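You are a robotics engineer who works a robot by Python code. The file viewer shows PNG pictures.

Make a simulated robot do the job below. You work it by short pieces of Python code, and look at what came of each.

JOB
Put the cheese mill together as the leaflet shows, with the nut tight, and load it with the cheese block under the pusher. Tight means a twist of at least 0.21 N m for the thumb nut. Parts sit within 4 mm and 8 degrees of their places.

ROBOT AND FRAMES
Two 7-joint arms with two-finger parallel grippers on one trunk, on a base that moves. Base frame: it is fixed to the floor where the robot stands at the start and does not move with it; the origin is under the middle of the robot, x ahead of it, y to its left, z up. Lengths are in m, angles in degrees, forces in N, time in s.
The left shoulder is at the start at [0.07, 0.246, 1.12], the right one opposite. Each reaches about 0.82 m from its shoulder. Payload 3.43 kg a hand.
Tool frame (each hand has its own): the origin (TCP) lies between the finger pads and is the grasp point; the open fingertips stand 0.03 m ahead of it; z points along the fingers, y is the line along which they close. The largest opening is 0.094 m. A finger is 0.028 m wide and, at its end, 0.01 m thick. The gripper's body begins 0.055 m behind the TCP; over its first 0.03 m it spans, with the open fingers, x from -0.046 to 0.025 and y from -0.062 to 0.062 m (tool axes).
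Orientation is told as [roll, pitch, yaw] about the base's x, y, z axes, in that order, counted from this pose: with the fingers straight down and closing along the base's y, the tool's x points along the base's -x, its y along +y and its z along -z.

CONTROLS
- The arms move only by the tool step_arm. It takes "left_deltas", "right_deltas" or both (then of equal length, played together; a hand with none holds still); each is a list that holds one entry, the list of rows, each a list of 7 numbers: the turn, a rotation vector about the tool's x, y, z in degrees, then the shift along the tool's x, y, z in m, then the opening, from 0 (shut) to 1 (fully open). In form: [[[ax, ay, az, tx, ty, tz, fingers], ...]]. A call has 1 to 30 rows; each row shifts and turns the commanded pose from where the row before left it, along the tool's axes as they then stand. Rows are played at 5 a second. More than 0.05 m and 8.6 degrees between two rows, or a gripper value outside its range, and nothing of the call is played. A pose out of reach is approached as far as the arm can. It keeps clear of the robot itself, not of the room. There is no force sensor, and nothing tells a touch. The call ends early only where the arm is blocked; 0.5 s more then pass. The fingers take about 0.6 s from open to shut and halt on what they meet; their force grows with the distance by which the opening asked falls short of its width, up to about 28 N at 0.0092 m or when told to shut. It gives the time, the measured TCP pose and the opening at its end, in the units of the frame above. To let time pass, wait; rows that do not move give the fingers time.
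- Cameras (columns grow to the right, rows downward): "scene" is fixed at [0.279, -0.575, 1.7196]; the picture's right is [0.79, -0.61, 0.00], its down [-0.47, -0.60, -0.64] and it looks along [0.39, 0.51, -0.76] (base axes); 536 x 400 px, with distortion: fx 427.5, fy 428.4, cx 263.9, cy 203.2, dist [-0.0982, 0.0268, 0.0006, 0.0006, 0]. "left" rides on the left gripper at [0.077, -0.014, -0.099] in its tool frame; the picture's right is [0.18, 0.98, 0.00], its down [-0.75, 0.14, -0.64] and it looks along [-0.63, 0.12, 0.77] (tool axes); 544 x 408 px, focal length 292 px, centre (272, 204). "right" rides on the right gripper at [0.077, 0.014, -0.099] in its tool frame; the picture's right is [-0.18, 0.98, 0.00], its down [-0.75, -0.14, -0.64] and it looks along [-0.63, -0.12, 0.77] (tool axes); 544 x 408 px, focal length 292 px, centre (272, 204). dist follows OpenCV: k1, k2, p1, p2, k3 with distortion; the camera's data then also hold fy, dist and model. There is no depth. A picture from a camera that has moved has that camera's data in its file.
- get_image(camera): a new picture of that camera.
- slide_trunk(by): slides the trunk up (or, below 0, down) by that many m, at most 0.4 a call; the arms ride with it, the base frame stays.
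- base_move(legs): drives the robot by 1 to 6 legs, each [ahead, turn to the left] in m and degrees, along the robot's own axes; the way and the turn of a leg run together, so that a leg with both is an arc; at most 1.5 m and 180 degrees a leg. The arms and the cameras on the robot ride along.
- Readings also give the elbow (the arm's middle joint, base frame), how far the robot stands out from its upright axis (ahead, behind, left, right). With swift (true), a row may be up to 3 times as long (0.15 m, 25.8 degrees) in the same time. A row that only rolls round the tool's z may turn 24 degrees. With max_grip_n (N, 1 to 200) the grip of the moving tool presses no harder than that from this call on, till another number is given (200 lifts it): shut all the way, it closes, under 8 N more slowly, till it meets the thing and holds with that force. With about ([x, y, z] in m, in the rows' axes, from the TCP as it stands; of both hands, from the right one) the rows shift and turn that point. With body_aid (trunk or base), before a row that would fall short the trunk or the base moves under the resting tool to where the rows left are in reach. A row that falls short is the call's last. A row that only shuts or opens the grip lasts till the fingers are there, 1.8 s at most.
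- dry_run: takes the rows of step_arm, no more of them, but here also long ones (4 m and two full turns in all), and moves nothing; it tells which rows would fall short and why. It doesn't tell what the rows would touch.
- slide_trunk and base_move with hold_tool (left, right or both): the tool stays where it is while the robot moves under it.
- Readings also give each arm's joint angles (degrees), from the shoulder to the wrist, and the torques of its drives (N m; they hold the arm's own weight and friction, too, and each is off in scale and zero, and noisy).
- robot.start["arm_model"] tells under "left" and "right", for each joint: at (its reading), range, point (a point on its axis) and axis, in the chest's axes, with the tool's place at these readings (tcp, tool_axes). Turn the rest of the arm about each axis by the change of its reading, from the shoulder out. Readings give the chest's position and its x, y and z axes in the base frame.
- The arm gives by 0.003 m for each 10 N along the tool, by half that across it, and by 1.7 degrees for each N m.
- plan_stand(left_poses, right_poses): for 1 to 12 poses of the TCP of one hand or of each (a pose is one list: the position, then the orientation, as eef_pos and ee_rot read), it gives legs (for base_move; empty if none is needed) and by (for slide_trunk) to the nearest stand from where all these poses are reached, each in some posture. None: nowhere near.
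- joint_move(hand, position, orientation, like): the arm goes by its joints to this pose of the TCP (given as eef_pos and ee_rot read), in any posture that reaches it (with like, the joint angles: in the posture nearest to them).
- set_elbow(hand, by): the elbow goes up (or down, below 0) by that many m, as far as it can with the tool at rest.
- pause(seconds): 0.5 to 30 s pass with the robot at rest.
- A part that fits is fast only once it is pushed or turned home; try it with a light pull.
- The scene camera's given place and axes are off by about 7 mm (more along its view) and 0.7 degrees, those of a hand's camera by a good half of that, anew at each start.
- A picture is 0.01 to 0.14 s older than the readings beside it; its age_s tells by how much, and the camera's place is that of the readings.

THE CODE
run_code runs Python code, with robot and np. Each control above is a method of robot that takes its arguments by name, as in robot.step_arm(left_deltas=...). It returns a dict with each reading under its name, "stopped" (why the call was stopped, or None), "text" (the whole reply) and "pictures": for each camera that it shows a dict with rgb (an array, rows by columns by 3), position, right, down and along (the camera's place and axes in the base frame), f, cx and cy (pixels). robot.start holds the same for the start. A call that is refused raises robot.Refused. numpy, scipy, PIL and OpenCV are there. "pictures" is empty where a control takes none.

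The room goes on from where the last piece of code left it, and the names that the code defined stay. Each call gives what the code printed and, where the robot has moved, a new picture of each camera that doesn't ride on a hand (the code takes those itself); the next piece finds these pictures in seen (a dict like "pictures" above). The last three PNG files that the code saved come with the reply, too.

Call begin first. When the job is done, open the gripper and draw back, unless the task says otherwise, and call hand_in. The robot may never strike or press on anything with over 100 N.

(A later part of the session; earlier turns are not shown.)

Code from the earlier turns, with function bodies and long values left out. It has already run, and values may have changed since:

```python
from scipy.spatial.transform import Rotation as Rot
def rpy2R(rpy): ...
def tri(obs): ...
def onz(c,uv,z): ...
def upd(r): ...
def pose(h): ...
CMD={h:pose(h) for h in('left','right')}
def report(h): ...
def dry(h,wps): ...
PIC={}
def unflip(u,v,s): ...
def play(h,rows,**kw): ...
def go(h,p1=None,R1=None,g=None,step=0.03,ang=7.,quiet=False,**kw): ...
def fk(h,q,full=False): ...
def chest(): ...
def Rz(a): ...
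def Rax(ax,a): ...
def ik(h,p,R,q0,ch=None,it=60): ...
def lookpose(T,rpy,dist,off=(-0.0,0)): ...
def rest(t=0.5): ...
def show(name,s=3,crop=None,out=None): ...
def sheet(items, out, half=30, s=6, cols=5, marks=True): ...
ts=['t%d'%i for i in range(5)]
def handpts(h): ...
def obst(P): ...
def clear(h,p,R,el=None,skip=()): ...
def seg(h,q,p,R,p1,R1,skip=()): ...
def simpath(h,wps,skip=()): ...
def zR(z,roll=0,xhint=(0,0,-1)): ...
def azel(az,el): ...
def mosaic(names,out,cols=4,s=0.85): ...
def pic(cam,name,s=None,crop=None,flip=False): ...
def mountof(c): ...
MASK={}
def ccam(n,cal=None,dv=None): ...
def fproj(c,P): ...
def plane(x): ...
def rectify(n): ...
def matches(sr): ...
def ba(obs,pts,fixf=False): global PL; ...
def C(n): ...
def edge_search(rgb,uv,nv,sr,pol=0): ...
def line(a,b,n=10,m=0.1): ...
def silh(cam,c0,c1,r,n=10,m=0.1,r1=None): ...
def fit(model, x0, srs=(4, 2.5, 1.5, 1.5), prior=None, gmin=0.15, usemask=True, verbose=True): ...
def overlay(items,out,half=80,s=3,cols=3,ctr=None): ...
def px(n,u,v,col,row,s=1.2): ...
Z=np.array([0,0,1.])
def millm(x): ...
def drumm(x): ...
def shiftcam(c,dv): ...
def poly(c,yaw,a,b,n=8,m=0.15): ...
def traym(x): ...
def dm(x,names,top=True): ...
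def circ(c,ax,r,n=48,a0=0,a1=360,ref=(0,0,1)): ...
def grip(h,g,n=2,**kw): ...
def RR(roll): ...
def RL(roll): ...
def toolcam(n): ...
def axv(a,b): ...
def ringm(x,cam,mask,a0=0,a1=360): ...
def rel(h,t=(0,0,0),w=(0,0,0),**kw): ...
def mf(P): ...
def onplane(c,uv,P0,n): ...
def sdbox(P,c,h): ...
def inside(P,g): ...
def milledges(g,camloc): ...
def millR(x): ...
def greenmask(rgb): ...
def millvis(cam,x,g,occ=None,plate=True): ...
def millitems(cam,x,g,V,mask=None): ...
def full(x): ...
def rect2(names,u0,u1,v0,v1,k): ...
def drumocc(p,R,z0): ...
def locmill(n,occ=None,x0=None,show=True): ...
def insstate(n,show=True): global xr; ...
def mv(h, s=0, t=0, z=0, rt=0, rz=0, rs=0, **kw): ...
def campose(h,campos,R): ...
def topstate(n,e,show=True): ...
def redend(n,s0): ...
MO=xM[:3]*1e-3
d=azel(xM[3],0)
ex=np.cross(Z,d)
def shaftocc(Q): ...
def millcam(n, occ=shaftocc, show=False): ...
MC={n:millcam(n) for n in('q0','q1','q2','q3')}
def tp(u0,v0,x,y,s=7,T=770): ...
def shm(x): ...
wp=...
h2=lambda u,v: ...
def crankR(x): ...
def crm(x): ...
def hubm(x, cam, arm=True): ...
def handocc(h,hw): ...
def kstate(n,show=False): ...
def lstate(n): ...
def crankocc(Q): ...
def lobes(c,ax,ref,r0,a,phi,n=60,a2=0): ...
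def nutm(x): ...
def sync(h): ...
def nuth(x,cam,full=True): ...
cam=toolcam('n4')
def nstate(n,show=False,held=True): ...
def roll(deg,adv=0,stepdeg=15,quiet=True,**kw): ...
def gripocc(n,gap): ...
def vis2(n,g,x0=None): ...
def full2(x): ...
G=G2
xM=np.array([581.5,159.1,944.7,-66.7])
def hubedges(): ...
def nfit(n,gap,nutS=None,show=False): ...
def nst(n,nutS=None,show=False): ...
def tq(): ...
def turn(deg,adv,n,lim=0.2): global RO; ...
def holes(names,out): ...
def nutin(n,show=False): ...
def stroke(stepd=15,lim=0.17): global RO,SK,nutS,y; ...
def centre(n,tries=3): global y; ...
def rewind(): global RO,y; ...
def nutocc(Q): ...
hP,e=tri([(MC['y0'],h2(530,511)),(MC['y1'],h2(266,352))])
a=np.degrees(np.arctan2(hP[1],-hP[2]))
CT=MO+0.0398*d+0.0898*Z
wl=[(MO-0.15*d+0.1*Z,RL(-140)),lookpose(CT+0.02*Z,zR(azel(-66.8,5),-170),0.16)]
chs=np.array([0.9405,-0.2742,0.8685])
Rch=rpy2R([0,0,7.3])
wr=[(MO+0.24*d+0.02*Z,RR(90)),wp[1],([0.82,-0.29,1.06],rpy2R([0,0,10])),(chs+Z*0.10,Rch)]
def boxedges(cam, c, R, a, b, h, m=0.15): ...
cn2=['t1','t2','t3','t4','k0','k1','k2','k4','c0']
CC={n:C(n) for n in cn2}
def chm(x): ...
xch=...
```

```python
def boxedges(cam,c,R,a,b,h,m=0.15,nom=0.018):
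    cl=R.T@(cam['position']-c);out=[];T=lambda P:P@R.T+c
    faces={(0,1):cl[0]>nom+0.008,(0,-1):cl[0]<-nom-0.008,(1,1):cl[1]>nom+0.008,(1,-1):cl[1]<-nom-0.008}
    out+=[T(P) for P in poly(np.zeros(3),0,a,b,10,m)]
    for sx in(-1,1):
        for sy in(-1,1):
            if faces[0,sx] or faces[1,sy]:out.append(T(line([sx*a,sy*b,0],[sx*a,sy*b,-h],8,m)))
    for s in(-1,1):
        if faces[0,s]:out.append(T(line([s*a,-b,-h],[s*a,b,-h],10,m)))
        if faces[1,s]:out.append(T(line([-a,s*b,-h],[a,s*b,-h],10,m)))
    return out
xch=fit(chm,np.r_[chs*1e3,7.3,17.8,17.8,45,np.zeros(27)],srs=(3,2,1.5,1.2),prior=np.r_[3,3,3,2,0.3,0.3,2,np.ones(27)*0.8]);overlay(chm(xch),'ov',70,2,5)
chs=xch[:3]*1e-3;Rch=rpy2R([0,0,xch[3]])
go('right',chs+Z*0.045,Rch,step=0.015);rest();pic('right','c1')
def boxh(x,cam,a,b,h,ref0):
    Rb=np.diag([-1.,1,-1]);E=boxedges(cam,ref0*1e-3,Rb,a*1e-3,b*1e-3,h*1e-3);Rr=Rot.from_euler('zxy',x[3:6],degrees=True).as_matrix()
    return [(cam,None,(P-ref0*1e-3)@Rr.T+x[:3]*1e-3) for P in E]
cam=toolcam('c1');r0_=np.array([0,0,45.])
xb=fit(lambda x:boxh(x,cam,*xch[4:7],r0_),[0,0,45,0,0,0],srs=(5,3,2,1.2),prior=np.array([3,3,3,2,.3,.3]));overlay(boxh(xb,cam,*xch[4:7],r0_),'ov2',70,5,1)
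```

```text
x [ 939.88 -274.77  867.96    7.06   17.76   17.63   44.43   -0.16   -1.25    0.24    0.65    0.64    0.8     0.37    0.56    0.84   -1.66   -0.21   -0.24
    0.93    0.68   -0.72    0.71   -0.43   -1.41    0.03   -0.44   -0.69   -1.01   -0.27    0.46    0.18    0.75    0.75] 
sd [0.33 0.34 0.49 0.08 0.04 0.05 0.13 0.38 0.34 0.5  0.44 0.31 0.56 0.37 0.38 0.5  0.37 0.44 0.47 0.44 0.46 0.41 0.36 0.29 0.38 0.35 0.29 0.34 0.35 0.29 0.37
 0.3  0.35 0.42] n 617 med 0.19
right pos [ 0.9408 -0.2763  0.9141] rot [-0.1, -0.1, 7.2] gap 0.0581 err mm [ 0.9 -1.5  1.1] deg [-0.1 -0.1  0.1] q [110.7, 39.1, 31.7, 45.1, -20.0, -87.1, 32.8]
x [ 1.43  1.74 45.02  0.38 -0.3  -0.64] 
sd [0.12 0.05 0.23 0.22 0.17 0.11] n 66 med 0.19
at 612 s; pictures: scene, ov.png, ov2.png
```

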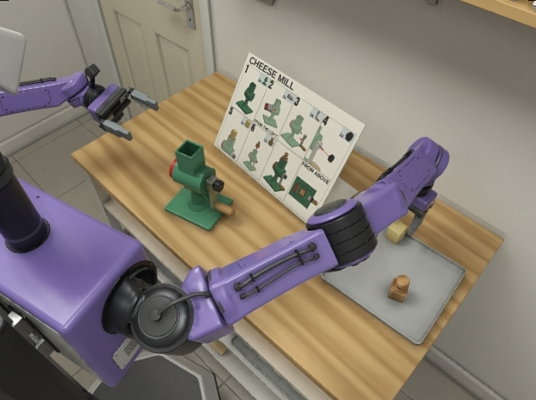

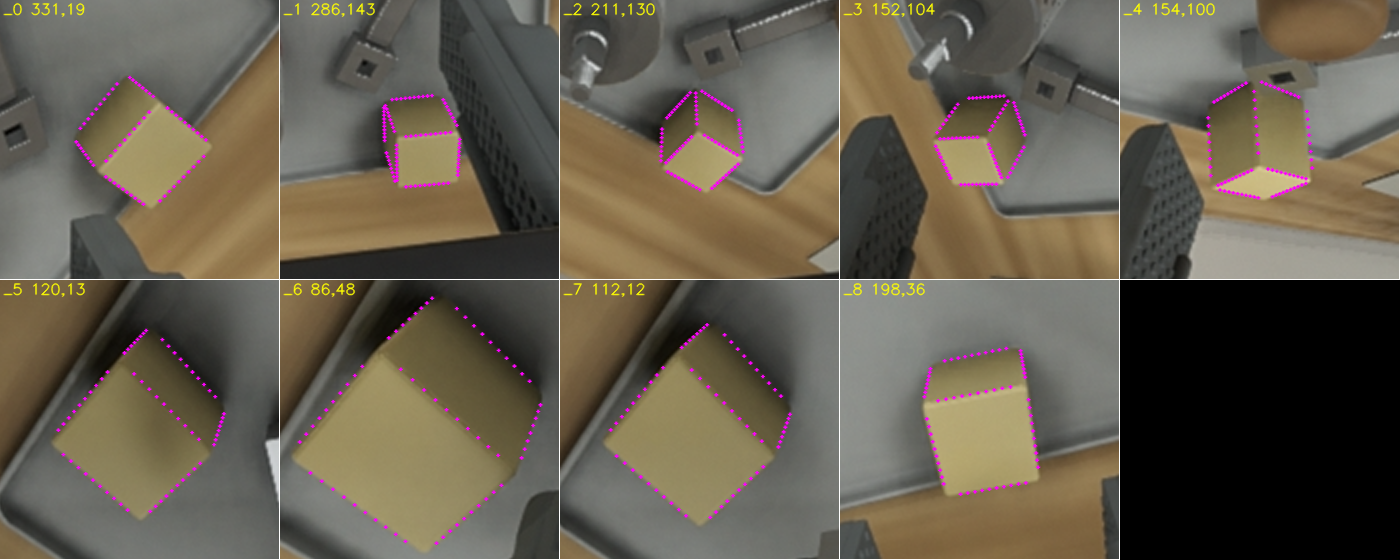

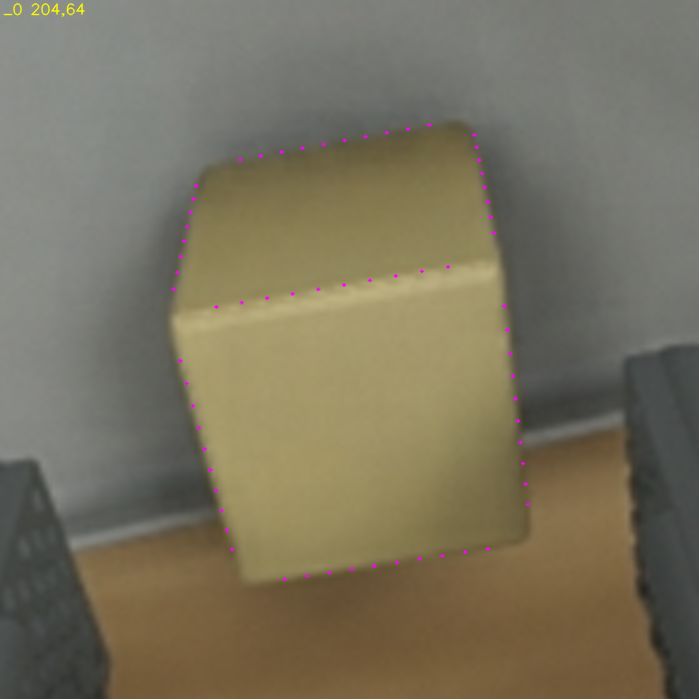

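```python
rel('right',(1.2,1.7,10),(0,0,0.3),step=0.005,quiet=True);rel('right',(0,0,16.5),step=0.004)
grip('right',0.48);grip('right',0,max_grip_n=10)
rel('right',(0,0,-15),step=0.004,quiet=True);rel('right',(0,0,-60),step=0.012);rest();pic('right','c2',2)
def boxh2(x,cam,a,b,h,ref0):
    E=boxh(x,cam,a,b,h,ref0);return [E[j] for j in range(len(E)) if j not in(0,2)]
cam=toolcam('c2');r0_=np.array([0,0,18.5])
xb=fit(lambda x:boxh2(x,cam,*xch[4:7],r0_),[0,0,18.5,0,0,0],srs=(4,3,2,1.2),prior=np.array([3,1,3,1,.5,1]));overlay(boxh2(xb,cam,*xch[4:7],r0_),'ov2',70,5,1)
```

```text
right pos [ 0.9423 -0.274   0.8881] rot [-0.1, -0.1, 6.7] gap 0.0581 err mm [ 3.8 -0.8  1.6] deg [-0.1 -0.1 -0.1] q [107.4, 38.3, 31.6, 43.7, -19.9, -84.2, 31.6]
right pos [ 0.9425 -0.274   0.8879] rot [-0.1, -0.1, 6.7] gap 0.045 err mm [ 4.  -0.8  1.4] deg [-0.1 -0.1 -0.1] q [107.3, 38.2, 31.7, 43.6, -19.8, -84.2, 31.5]
right pos [ 0.942  -0.2736  0.8886] rot [-0.1, 0.0, 6.7] gap 0.0358 err mm [ 3.5 -0.4  2.1] deg [-0.1 -0.  -0.1] q [107.5, 38.2, 31.5, 43.8, -19.8, -84.2, 31.6]
right pos [ 0.9405 -0.2772  0.9623] rot [-0.1, -0.1, 6.7] gap 0.0358 err mm [ 2.  -4.   0.8] deg [-0.1 -0.1 -0.1] q [116.5, 38.4, 29.7, 45.3, -16.7, -93.0, 35.5]
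x [-1.41  0.23 23.43  0.28  0.21  2.87] 
sd [0.14 0.11 0.22 0.29 0.25 0.1 ] n 41 med 0.11
at 620 s; pictures: scene, c2.png, ov2.png
```

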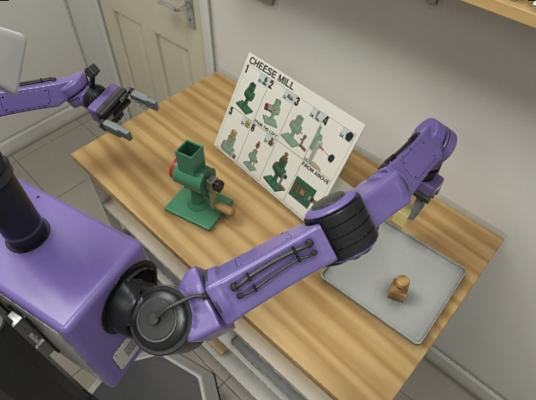

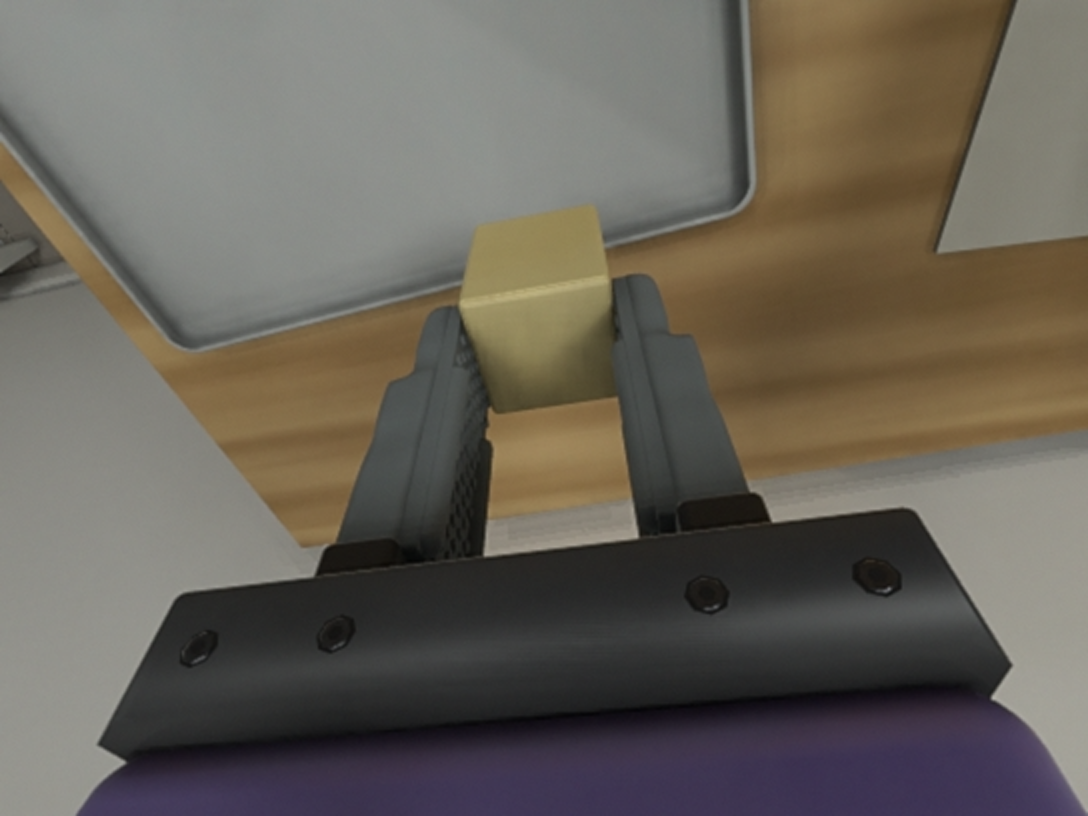

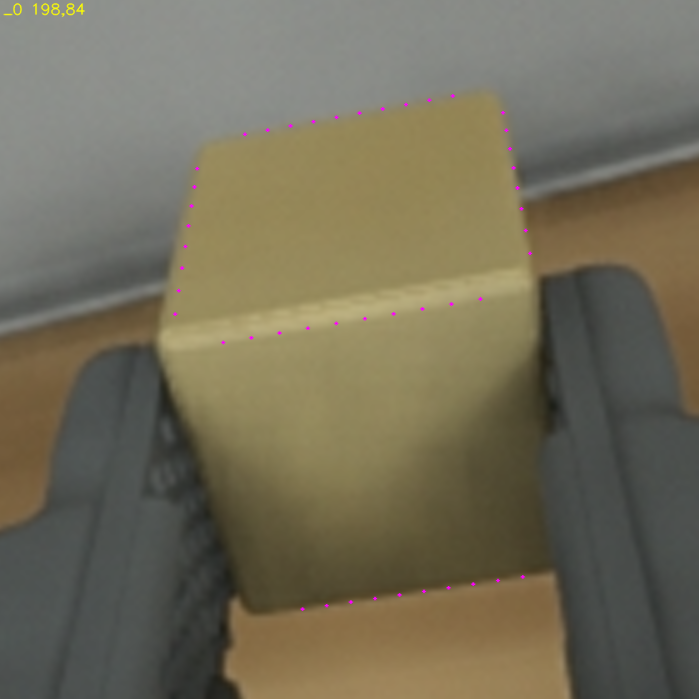

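```python
def boxh2(x,cam,a,b,h,ref0):
    E=boxh(x,cam,a,b,h,ref0);return [E[j] for j in range(len(E)) if j not in(0,2,3)]
r0_=np.array([2,0,20.])
xb=fit(lambda x:boxh2(x,cam,*xch[4:7],r0_),[2,0,20,0,0,0],srs=(3,2,1.2),prior=np.array([3,1,3,1,.2,.2]))
Rt_=rpy2R([0,0,xM[3]+90]);sync('right')
tgt=CT+Z*(0.015+(xb[2]+45)*1e-3)-Rt_@np.array([xb[0],xb[1],0])*1e-3
wr=[([0.86,-0.29,1.08],rpy2R([0,0,10])),([0.72,-0.15,1.15],rpy2R([0,0,20])),(tgt+Z*0.04,Rt_),(tgt,Rt_)]
simpath('right',wr);dry('right',wr)
for w in wr[:3]:go('right',*w,step=0.02,quiet=True)
rest();sync('right');go('right',*wr[3],step=0.008);rest();pic('right','c3',2);pic('left','c3l',2)
cam=toolcam('c3');xb2=fit(lambda x:boxh2(x,cam,*xch[4:7],r0_),xb,srs=(3,2,1.2),prior=np.array([3,1,3,1,.2,.2]));overlay(boxh2(xb2,cam,*xch[4:7],r0_),'ov2',70,5,1)
```

```text
x [ 1.6   0.11 21.45  0.15 -0.   -0.52] 
sd [0.19 0.1  0.38 0.27 0.15 0.11] n 36 med 0.11
[ 0.86 -0.29  1.08] [ 0.  0. 10.] q [ 148.   48.   22.   73.  -19. -104.   47.] err 0.0001 clear -0.009 tray jump 10 elbow [ 0.55 -0.41  1.28]
[ 0.72 -0.15  1.15] [ 0.  0. 20.] q [ 165.   39.   28.   98.   -9. -105.   64.] err 0.0000 clear 0.091 tray jump 7 elbow [ 0.49 -0.4   1.34]
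[0.599 0.123 1.155] [ 0.  0. 23.] q [150.   1.  49.  78.   8. -99.  79.] err 0.0000 clear 0.081 mill jump 5 elbow [ 0.48 -0.19  1.36]
[0.599 0.123 1.115] [ 0.  0. 23.] q [149.   1.  48.  83.   3. -91.  77.] err 0.0000 clear 0.042 mill jump 4 elbow [ 0.49 -0.19  1.36]
every row is in reach
right pos [0.6003 0.1224 1.1178] rot [-0.3, -0.2, 23.6] gap 0.0358 err mm [ 1.3 -0.7  2.3] deg [-0.2 -0.3  0.3] q [145.3, 3.7, 52.4, 82.7, -1.6, -94.1, 80.9]
x [ 2.31  0.4  20.06 -0.02  0.13 -0.67] 
sd [0.19 0.1  0.4  0.27 0.16 0.1 ] n 36 med 0.08
at 631 s; pictures: scene, c3.png, c3l.png, ov2.png
```

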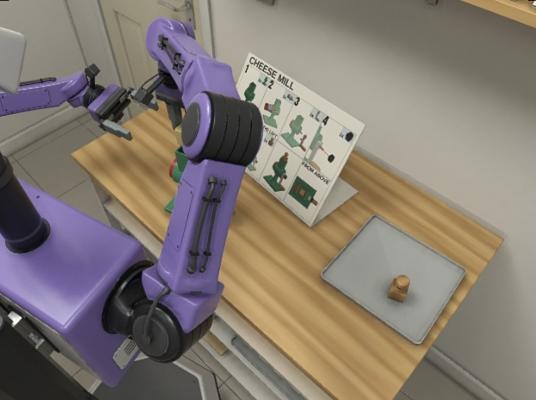

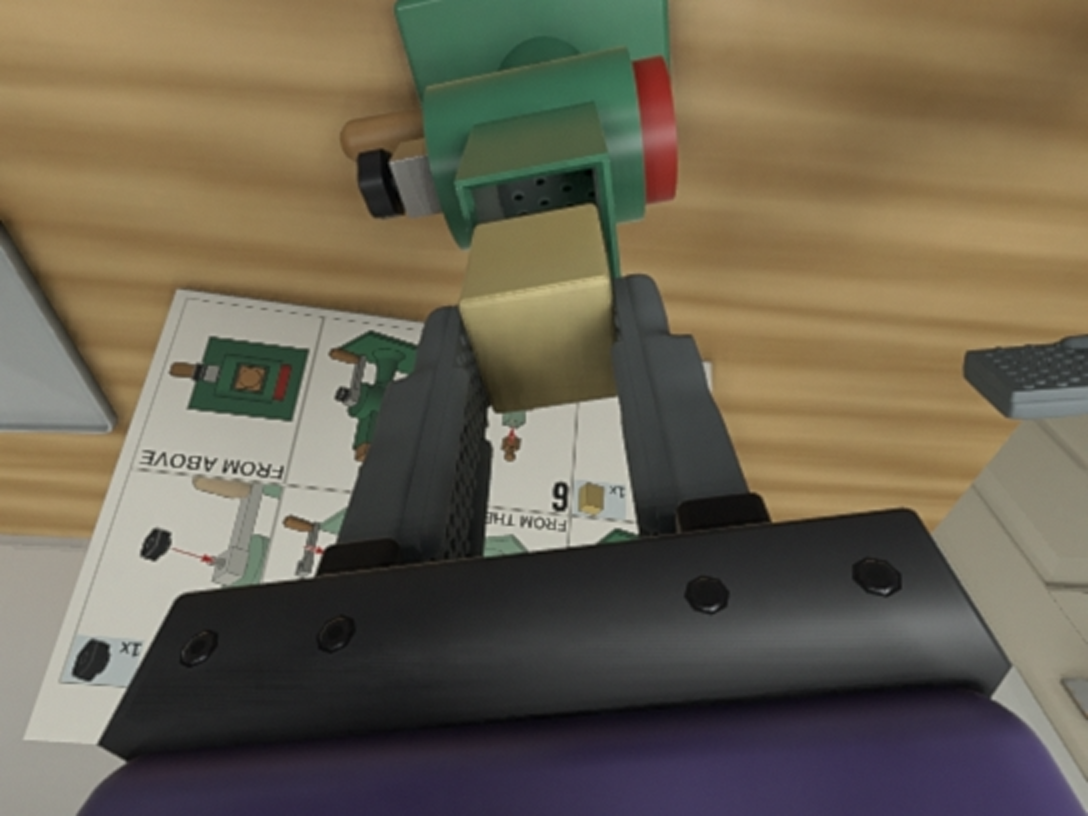

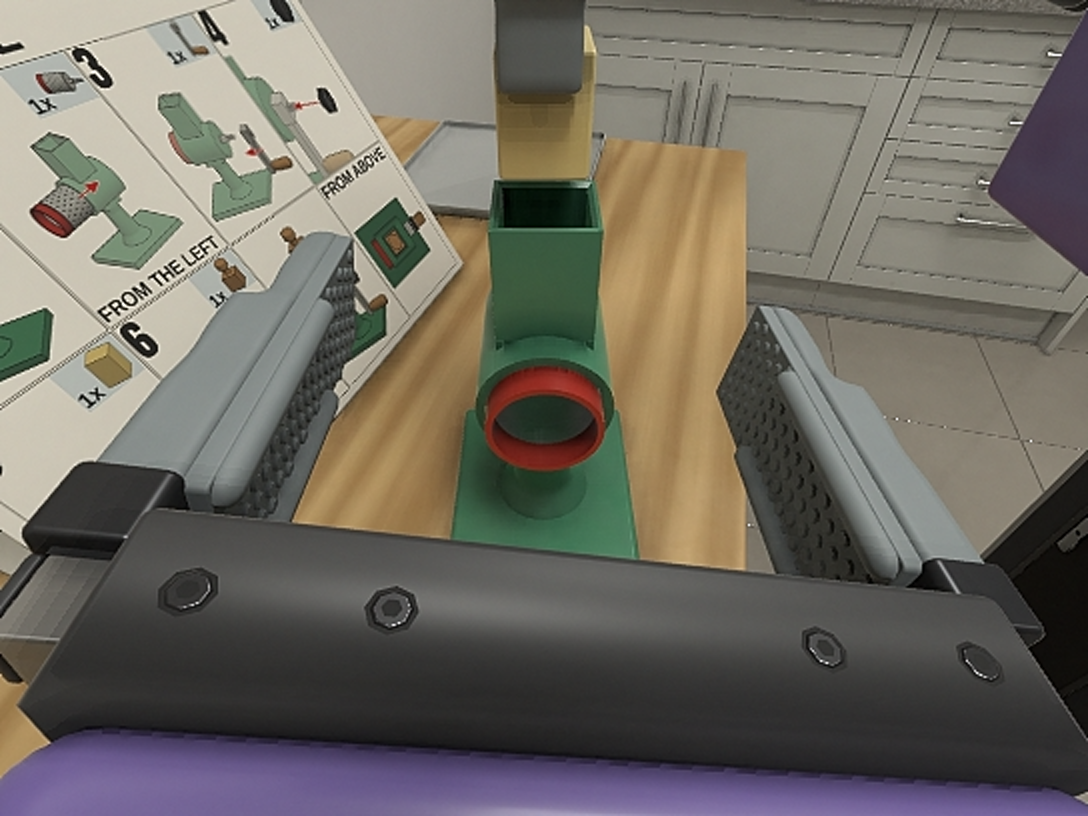

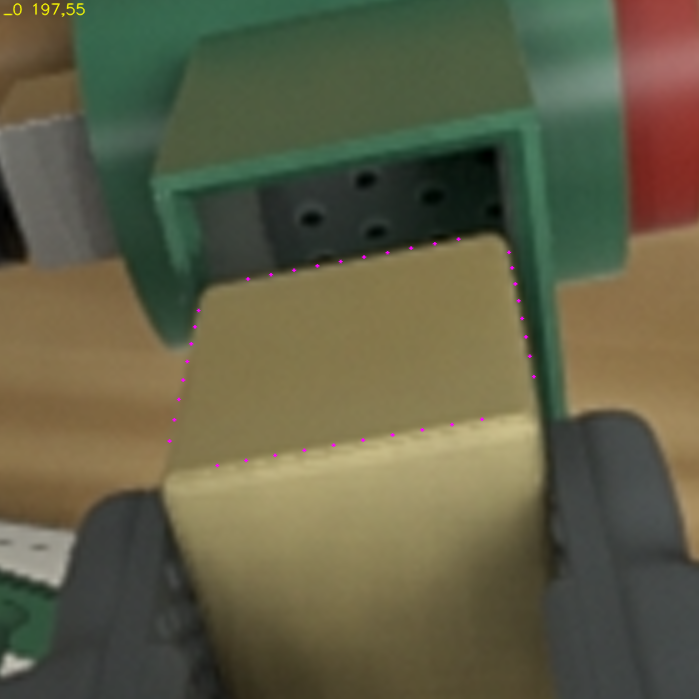

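```python
def asmocc(p,R,hw,zlo):
    def f(Q):
        q=(Q-p)@R*1e3;u=Q-MO;s=u@d;r=np.hypot(u@ex,u[...,2])
        return nutocc(Q)|((r<0.0295)&(s>-0.016)&(s<0.0))|((abs(q[...,0])<23)&(abs(q[...,1])<hw)&(q[...,2]>-60)&(q[...,2]<zlo))|((abs(q[...,0])<16)&(abs(q[...,1])<hw+16)&(q[...,2]>-60)&(q[...,2]<33))
    return f
def millcam2(n,occ):
    cam=C(n);V=[(k,r) for k,r in millvis(cam,xM,G,occ) if not 10<=k<14 and k not in(1,3)];m=MASK[PIC[n]['cam']]
    x=fit(lambda x:millitems(cam,x,G,V,m),xM,srs=(4,2.5,1.5,1.2),prior=np.array([3,3,3,0.3]),verbose=False)
    Rm=millR(x);c=dict(cam);c['position']=Rm.T@(cam['position']-x[:3]*1e-3);c['R']=Rm.T@cam['R'];c['right'],c['down'],c['along']=c['R'].T
    c['tool']=(Rm.T@(cam['tool'][0]-x[:3]*1e-3),Rm.T@cam['tool'][1]);c['x']=x;c['items']=millitems(c,np.zeros(4),G,V);return c
def chutestate(nr,nl,inh,a,h,show=False,zin=0):
    p,R=pose('right');occ=asmocc(p,R,21,inh[2]+h+2);cr,cl=millcam2(nr,occ),millcam2(nl,occ)
    pt,Rt=cr['tool'];top=pt*1e3+Rt@inh[:3];bot=top+Rt[:,2]*h
    def m(y):
        c=np.array([bot[0],y[0],y[1]]);out=[]
        lo=max(3,90-y0[1]+3)
        for sy in(-1,1):out.append((cl,None,line(c+[-a+1,sy*a,lo],c+[-a+1,sy*a,max(lo+6,h-14)],10,0)*1e-3))
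        if y0[1]>92:out.append((cl,None,line(c+[-a+0.3,-a,0.3],c+[-a+0.3,a,0.3],10)*1e-3))
        return out
    y0=bot[1:].copy();y=fit(m,y0,srs=(4,2.5,1.5),prior=np.array([3,3.]),verbose=False)
    print('right cam: bottom centre rel. chute',np.round(bot-[39.8,0,89.8],2),'yaw',np.round(np.degrees(np.arctan2(-Rt[1,1],-Rt[0,1])),2),'tilt',np.round(np.degrees(Rt[:2,2]),2),'| left cam t,z',np.round(y-[0,89.8],2),'mill',np.round(cr['x'],1),np.round(cl['x'],1))
    if show:overlay(cr['items']+cl['items']+m(y),'ov',120,3,2)
    return np.array([bot[0]-39.8,y[0],bot[2]-89.8])
INH=np.array([2.0,0.2,20.7]);e=chutestate('c3','c3l',INH,17.9,45,True)
```

```text
right cam: bottom centre rel. chute [-0.41  1.15 17.33] yaw 0.43 tilt [0.33 0.21] | left cam t,z [-0.05 16.33] mill [580.7 158.7 944.  -66.7] [580.  162.4 948.2 -66.5]
at 631 s; pictures: ov.png
```

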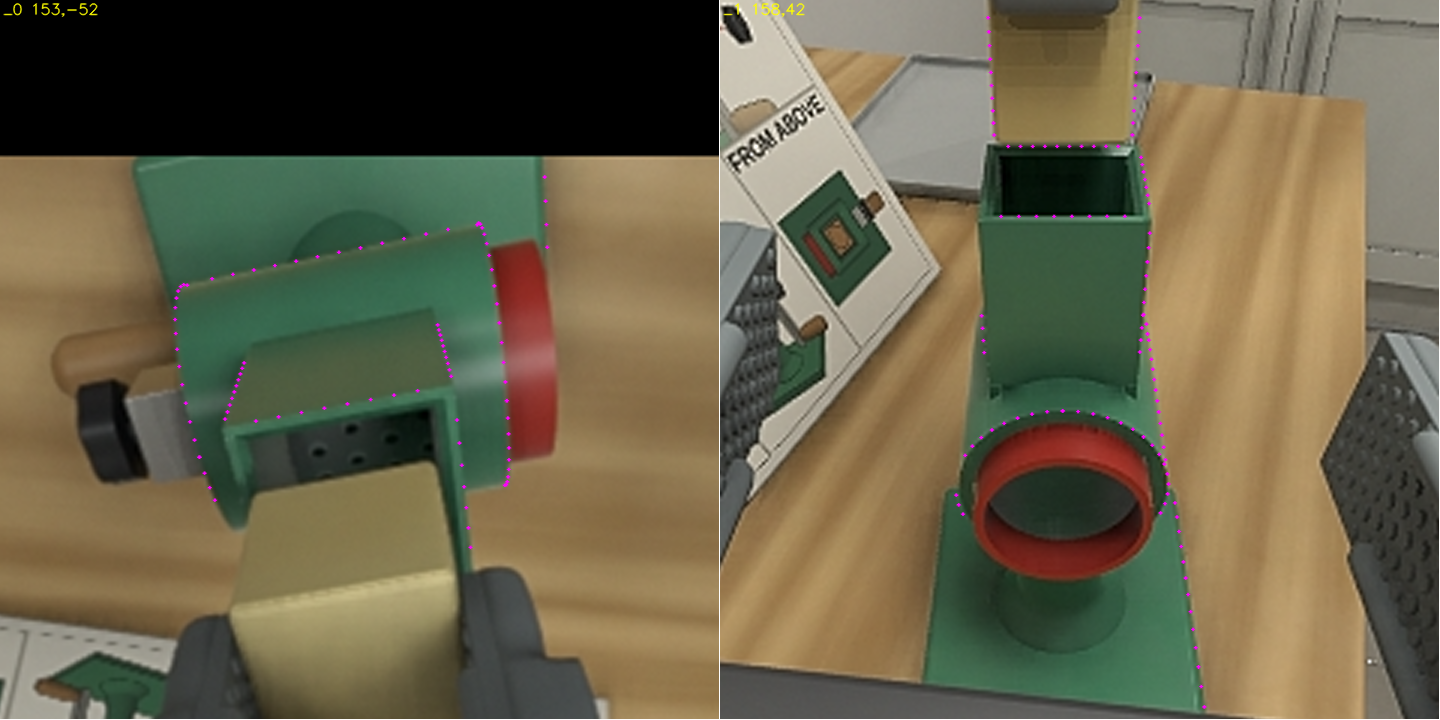

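```python
mv('right',0.3,-0.4,-14,rz=-0.4,step=0.003,quiet=True);rest();pic('right','c4');pic('left','c4l');e=chutestate('c4','c4l',INH,17.9,45)
for k in range(3):
    if abs(e[:2]).max()<0.8:break
    mv('right',-0.7*e[0],-0.7*e[1],0,quiet=True);rest();pic('right','c4');pic('left','c4l');e=chutestate('c4','c4l',INH,17.9,45)
assert abs(e[:2]).max()<1.2
mv('right',0,0,-10-e[2],step=0.0015);rest();pic('right','c5',2);pic('left','c5l',2);e=chutestate('c5','c5l',INH,17.9,45)
```

```text
right cam: bottom centre rel. chute [-0.    0.83  4.23] yaw 0.09 tilt [0.33 0.22] | left cam t,z [-0.07  3.76] mill [580.6 158.4 943.6 -66.9] [580.  162.  947.9 -66.5]
right pos [0.5985 0.1228 1.0883] rot [-0.3, -0.1, 23.2] gap 0.0358 err mm [-0.3  0.1  1.1] deg [-0.2 -0.2  0.3] q [143.5, 4.2, 51.9, 86.0, -5.7, -89.2, 80.8]
right cam: bottom centre rel. chute [  0.63   0.7  -11.22] yaw -0.06 tilt [0.32 0.17] | left cam t,z [  0.28 -11.22] mill [580.4 158.5 945.3 -66.7] [580.7 159.9 946.1 -66.7]
at 635 s; pictures: scene, c5.png, c5l.png
```

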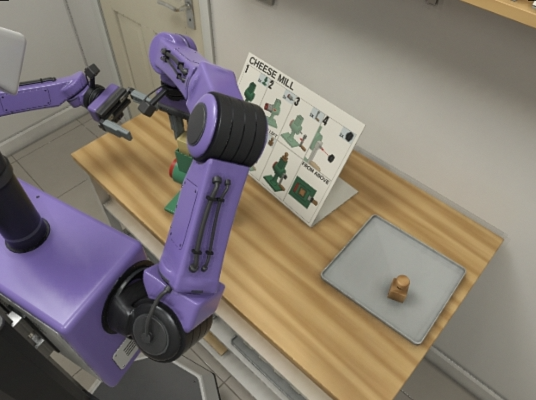

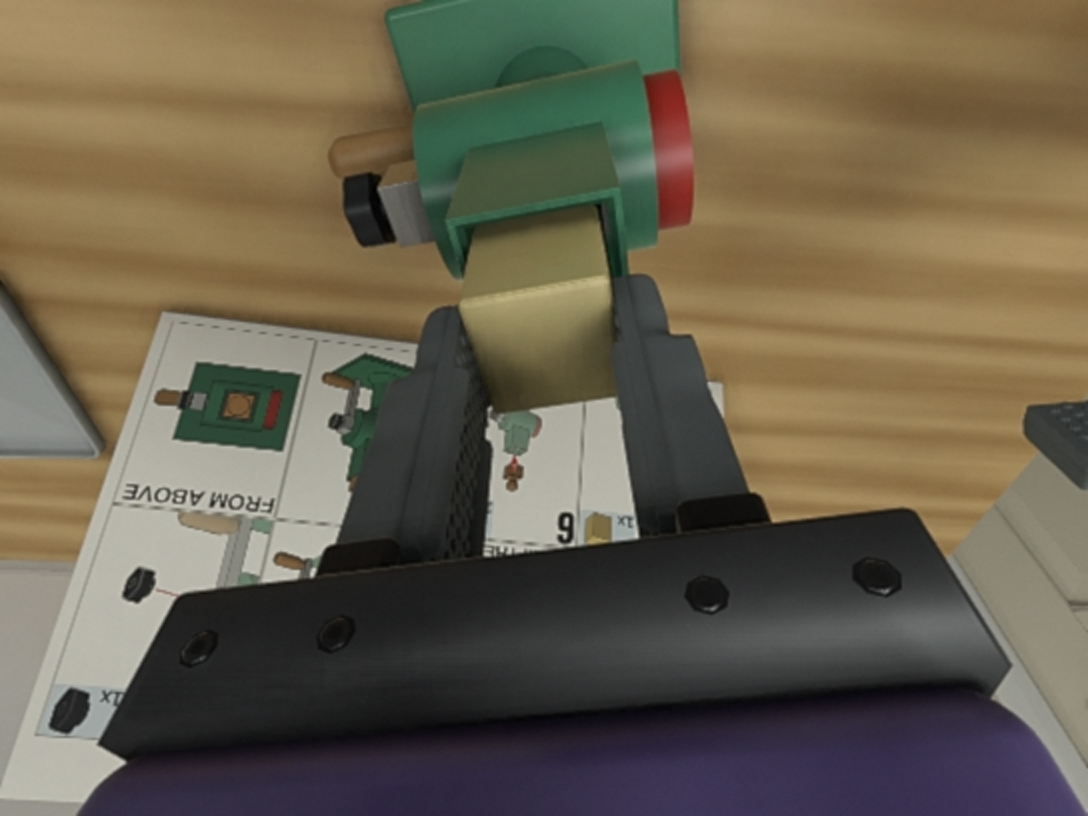

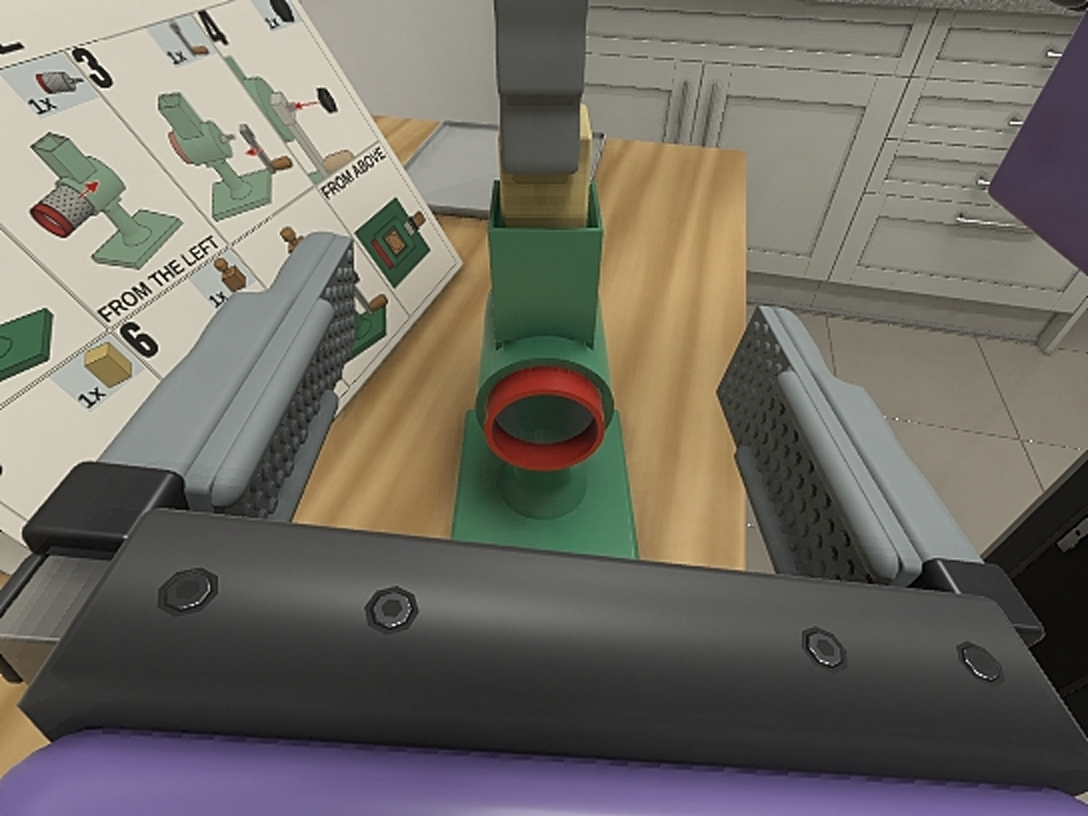

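```python
mv('right',-0.4,-0.3,-20.5,step=0.002);rest();pic('left','c6l')
grip('right',0.45);rest()
mv('right',0,0,40,step=0.01,quiet=True);mv('right',0,45,0,step=0.015);rest();pic('right','c7',2);pic('left','c7l')
sheet([('c6l',(272,100)),('c7l',(272,100))],'sh',50,6,2)
```

```text
right pos [0.5971 0.123  1.069 ] rot [-0.3, -0.1, 23.2] gap 0.0358 err mm [-1.2  0.1  2.3] deg [-0.2 -0.2  0.3] q [142.4, 3.7, 51.0, 87.6, -7.8, -85.5, 79.9]
right pos [0.5988 0.1238 1.0692] rot [-0.3, -0.1, 23.2] gap 0.0427 err mm [0.5 0.9 2.5] deg [-0.2 -0.2  0.3] q [142.3, 3.6, 51.0, 87.5, -7.8, -85.5, 79.9]
right pos [0.6402 0.1393 1.1101] rot [-0.4, 0.0, 23.1] gap 0.0427 err mm [ 0.5 -1.3  3.4] deg [-0.4 -0.2  0.2] q [139.2, 0.6, 50.7, 72.2, -1.8, -97.5, 78.3]
at 643 s; pictures: scene, c7.png, sh.png
```

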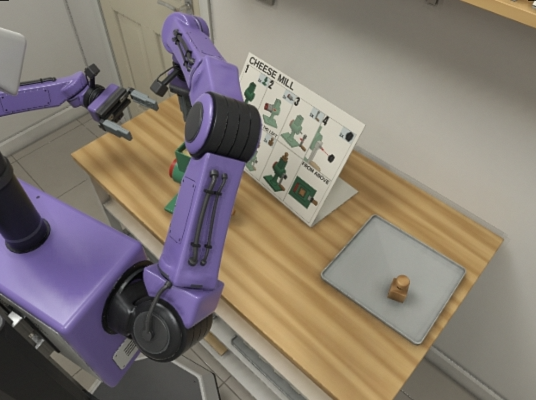

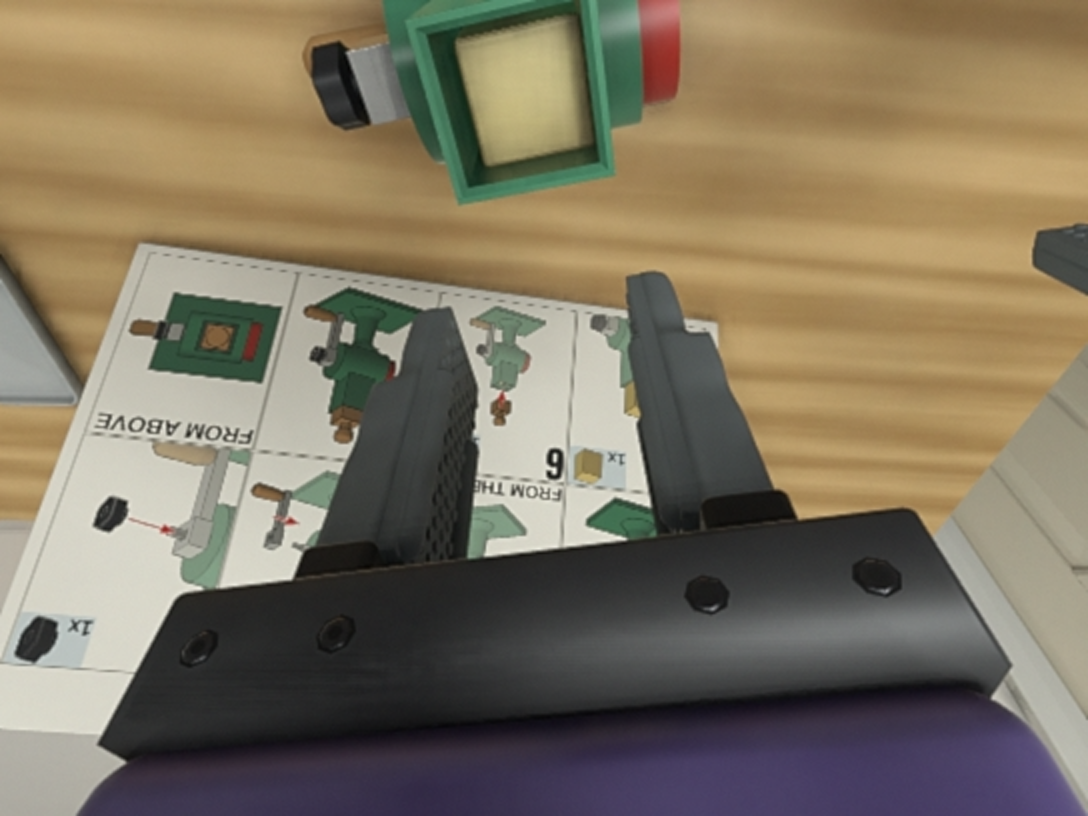

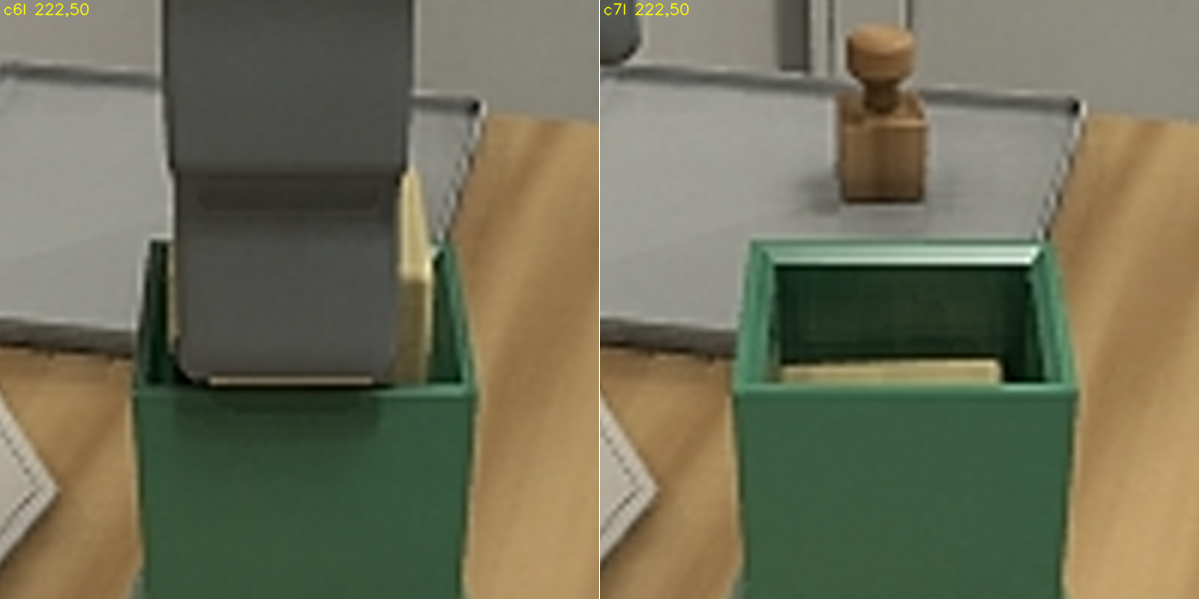

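```python
cl=millcam2('c7l',asmocc(*pose('right'),21,33));cr=millcam2('c7',asmocc(*pose('right'),21,33))
for (u,v),(x_,y_) in[((483,167),(780,366)),((470,40),(1000,361))][:1]:print('cheese corner',tri([(cr,h2(u,v)),(cl,tp(222,50,x_,y_,6,600))]))
print('cheese corner2',tri([(cr,h2(455,39)),(cl,tp(222,50,1000,361,6,600))]))
CC={n:C(n) for n in ts+['k0','k1','k2','k4','n0']}
print('knob top',tri([(CC['t0'],h2(467,118)),(CC['t1'],h2(449,243)),(CC['t2'],h2(514,254)),(CC['t3'],h2(579,142)),(CC['t4'],h2(623,196)),(CC['k4'],h2(886,330)),(CC['n0'],h2(785,330))]))
cs=[]
for o_ in[dict(t0=(408,77),t1=(418,170),t2=(468,216),k4=(932,265)),dict(t0=(531,85),t2=(571,249),t3=(631,86),n0=(822,296)),dict(t0=(469,20),t1=(501,183),t2=(531,184),t3=(631,86))]:
    try:P,e=tri([(CC[n],h2(*v)) for n,v in o_.items()]);print(P,np.round(e,1).tolist())
    except Exception as ex_:print(ex_)
wr=[(CMD['right'][0]+Z*0.03,CMD['right'][1]),([0.70,-0.15,1.14],rpy2R([0,0,20])),([0.80,-0.37,1.05],rpy2R([0,0,20]))]
for w in wr:go('right',*w,g=0.62,quiet=True)
rest();sync('right');go('right',[0.822,-0.393,0.98],[0,0,20]);rest();pic('right','p0',2);
```

```text
cheese corner (array([0.0562, 0.0194, 0.0723]), [array([-0. , -0.4]), array([-0.2, -0.1])])
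cheese corner2 (array([ 0.0548, -0.0158,  0.0738]), [array([-0. , -0.1]), array([-0., -0.])])
knob top (array([ 0.8218, -0.3882,  0.8856]), [array([-0.7, -0.7]), array([-0.2, -0. ]), array([ 1. , -0.5]), array([-0.5,  0.8]), array([ 0.8, -0.5]), array([ 0.1, -0.3]), array([-0.3,  1.7])])
[ 0.8087 -0.4073  0.8501] [[3.8, -12.7], [-2.0, 27.3], [7.0, -4.4], [-13.2, 5.4]]
[ 0.8123 -0.3707  0.8756] [[-14.5, -6.7], [-8.2, -11.2], [-4.1, 32.2], [6.3, -1.6]]
[ 0.8095 -0.3782  0.8322] [[7.0, 0.2], [-24.3, -8.1], [5.2, 8.8], [-12.4, 9.6]]
right pos [ 0.8214 -0.3946  0.9799] rot [-0.1, 0.0, 19.8] gap 0.0586 err mm [-0.6 -1.6 -0.1] deg [-0.1 -0.  -0.2] q [143.3, 81.5, 38.5, 86.1, -46.7, -112.3, 42.1]
at 651 s; pictures: scene, p0.png
```

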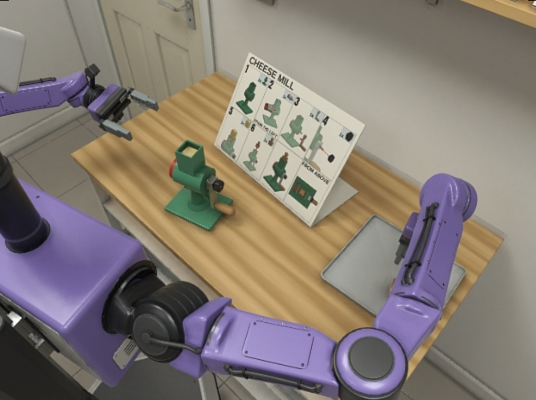

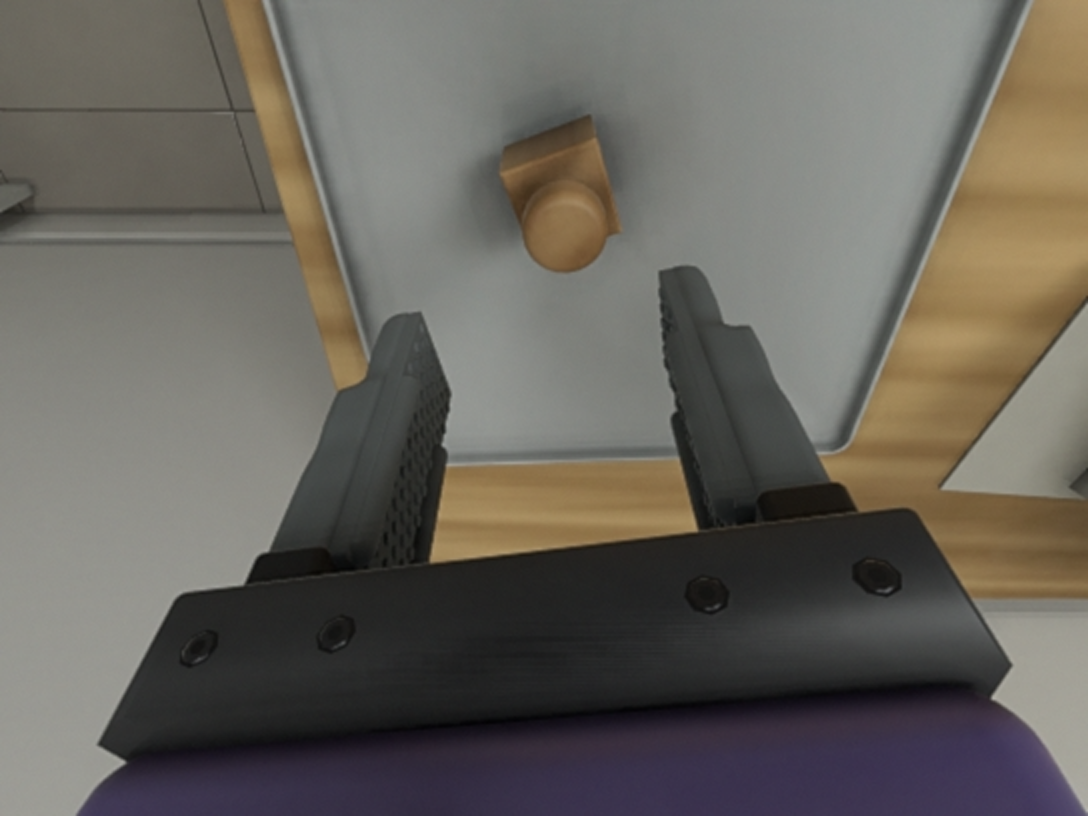

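```python
CC['p0']=C('p0')
A=onz(CC['p0'],h2(503,148),0.8236);Bq=onz(CC['p0'],h2(591,115),0.8236);print(A,Bq,np.linalg.norm(A-Bq),np.degrees(np.arctan2(*(Bq-A)[[1,0]])))
yaw0=np.degrees(np.arctan2(*(Bq-A)[[1,0]]))-90;c0=(A+Bq)/2+0.018*azel(yaw0,0)
for z in(0.855,0.86,0.865):print(z,onz(CC['p0'],h2(501,176),z),onz(CC['p0'],h2(597,137),z))
pn=['t1','t2','t3','t4','k0','k2','k4','n0','p0'];c0[2]=0.858
def knobocc(cam,P,c):
    u=cam['position']-P;u/=np.linalg.norm(u,axis=1)[:,None];Q=P[:,None]+u[:,None]*np.arange(0.001,0.08,0.001)[None,:,None]
    r=np.linalg.norm(Q[...,:2]-c[:2],axis=-1);return (((r<0.0185)&(Q[...,2]>0.866)&(Q[...,2]<0.888))|((r<0.01)&(Q[...,2]>0.859)&(Q[...,2]<0.87))).any(1)
PE={}
for n in pn:
    E=boxedges(CC[n],c0,Rz(yaw0),.018,.018,.0345);PE[n]=[]
    for k,P in enumerate(E):
        idx=np.where(~knobocc(CC[n],P,c0))[0]
        for run in np.split(idx,np.where(np.diff(idx)>1)[0]+1):
            if len(run)>=3:PE[n].append((k,run))
def pm(x):
    out=[]
    for i,n in enumerate(pn):
        E=boxedges(CC[n],c0,Rz(yaw0),x[4]*1e-3,x[5]*1e-3,x[6]*1e-3);cam=shiftcam(CC[n],x[9+3*i:12+3*i])
        out+=[(cam,MASK['right'],(E[k][r]-c0)@Rz(x[3]-yaw0).T+x[:3]*1e-3) for k,r in PE[n]]
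        kc=np.array([x[0],x[1],x[7]])*1e-3;out.append((cam,MASK['right'],circ(kc,Z,x[8]*1e-3,16,110,250,CC[n]['position']-kc)))
    return out
xp=fit(pm,np.r_[c0*1e3,yaw0,18,18,34.5,883,14.5,np.zeros(27)],srs=(5,3,2,1.5,1.2),prior=np.r_[3,3,3,2,0.5,0.5,3,3,1,np.ones(27)*0.8]);overlay(pm(xp),'ov',70,2,5)
```

```text
[ 0.8152 -0.4144  0.8236] [ 0.797  -0.3808  0.8236] 0.03827623936958234 118.48251594680019
0.855 [ 0.816  -0.4134  0.855 ] [ 0.7967 -0.3806  0.855 ]
0.86 [ 0.8143 -0.4133  0.86  ] [ 0.7954 -0.3813  0.86  ]
0.865 [ 0.8126 -0.4132  0.865 ] [ 0.7942 -0.3819  0.865 ]
x [ 821.05 -388.4   858.04   28.31   18.52   18.73   33.49  885.26   15.07   -0.19   -0.85    0.36    0.87    0.66    0.88    0.84    0.88    0.5    -0.92
    0.11   -0.58   -0.53   -0.82    0.58    0.57   -0.4    -1.06   -0.83   -0.33   -1.1     0.6     0.18    0.09   -0.42    0.57    0.16] 
sd [0.27 0.27 0.51 0.06 0.06 0.05 0.14 0.48 0.09 0.28 0.4  0.47 0.31 0.29 0.58 0.28 0.29 0.49 0.28 0.33 0.44 0.3  0.34 0.38 0.49 0.31 0.44 0.47 0.3  0.46 0.37
 0.33 0.51 0.32 0.27 0.4 ] n 539 med 0.15
at 651 s; pictures: ov.png
```

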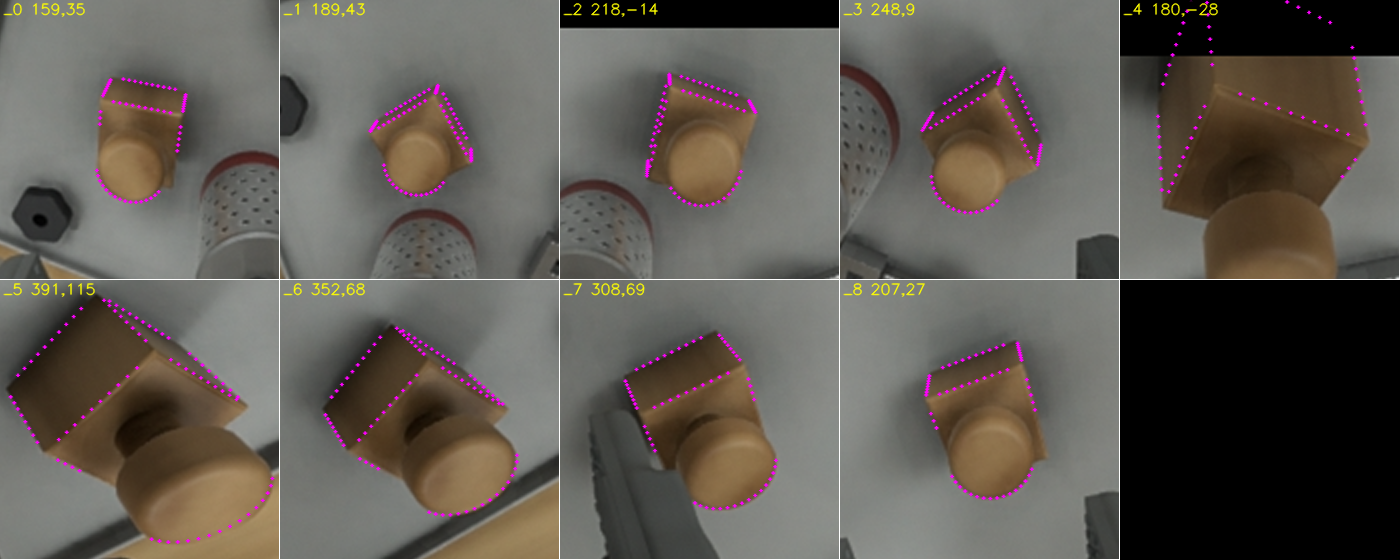

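```python
pp=xp[:3]*1e-3
go('right',pp+Z*0.075,rpy2R([0,0,xp[3]]),step=0.015,quiet=True);go('right',pp+Z*0.045,step=0.008);rest();pic('right','p1')
def push_h(x,cam,ref0):
    E=boxh(x,cam,xp[4],xp[5],xp[6],ref0);Rr=Rot.from_euler('zxy',x[3:6],degrees=True).as_matrix()
    kc=(x[:3]+Rr@np.array([0,0,-(xp[7]-xp[2])]))*1e-3
    return [E[j] for j in range(len(E)) if j not in(0,2,3)]+[(cam,None,circ(kc,Rr[:,2],xp[8]*1e-3,16,110,250,cam['position']-kc))]
def boxsel():
    cam=toolcam('p1');return [np.round(P.mean(0)*1e3) for _,_,P in boxh(np.r_[0,0,45,0,0,0.],cam,18,18,34,np.array([0,0,45.]))]
print(boxsel())
def push_h(x,cam,ref0):
    E=boxh(x,cam,xp[4],xp[5],xp[6],ref0);Rr=Rot.from_euler('zxy',x[3:6],degrees=True).as_matrix()
    kc=(x[:3]+Rr@np.array([0,0,-(xp[7]-xp[2])]))*1e-3
    return [E[1]]+E[4:]+[(cam,None,circ(kc,Rr[:,2],xp[8]*1e-3,16,110,250,cam['position']-kc))]
cam=toolcam('p1');r0_=np.array([0,0,45.])
xb=fit(lambda x:push_h(x,cam,r0_),[0,0,45,0,0,0],srs=(5,3,2,1.2),prior=np.array([3,3,3,2,.2,.2]));overlay(push_h(xb,cam,r0_),'ov2',80,5,1)
```

```text
right pos [ 0.8227 -0.3895  0.9026] rot [0.2, 0.0, 28.2] gap 0.0586 err mm [ 1.7 -1.1 -0.4] deg [ 0.2  0.1 -0.1] q [134.5, 80.7, 35.3, 86.6, -53.8, -95.7, 26.6]
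[array([ 0., 18., 45.]), array([18., -0., 45.]), array([ -0., -18.,  45.]), array([-18.,   0.,  45.]), array([ 18., -18.,  62.]), array([18., 18., 62.]), array([18.,  0., 79.])]
x [ 2.03  2.22 43.95 -0.86 -0.08 -0.05] 
sd [0.12 0.07 0.21 0.27 0.15 0.13] n 52 med 0.20
at 654 s; pictures: scene, ov2.png
```

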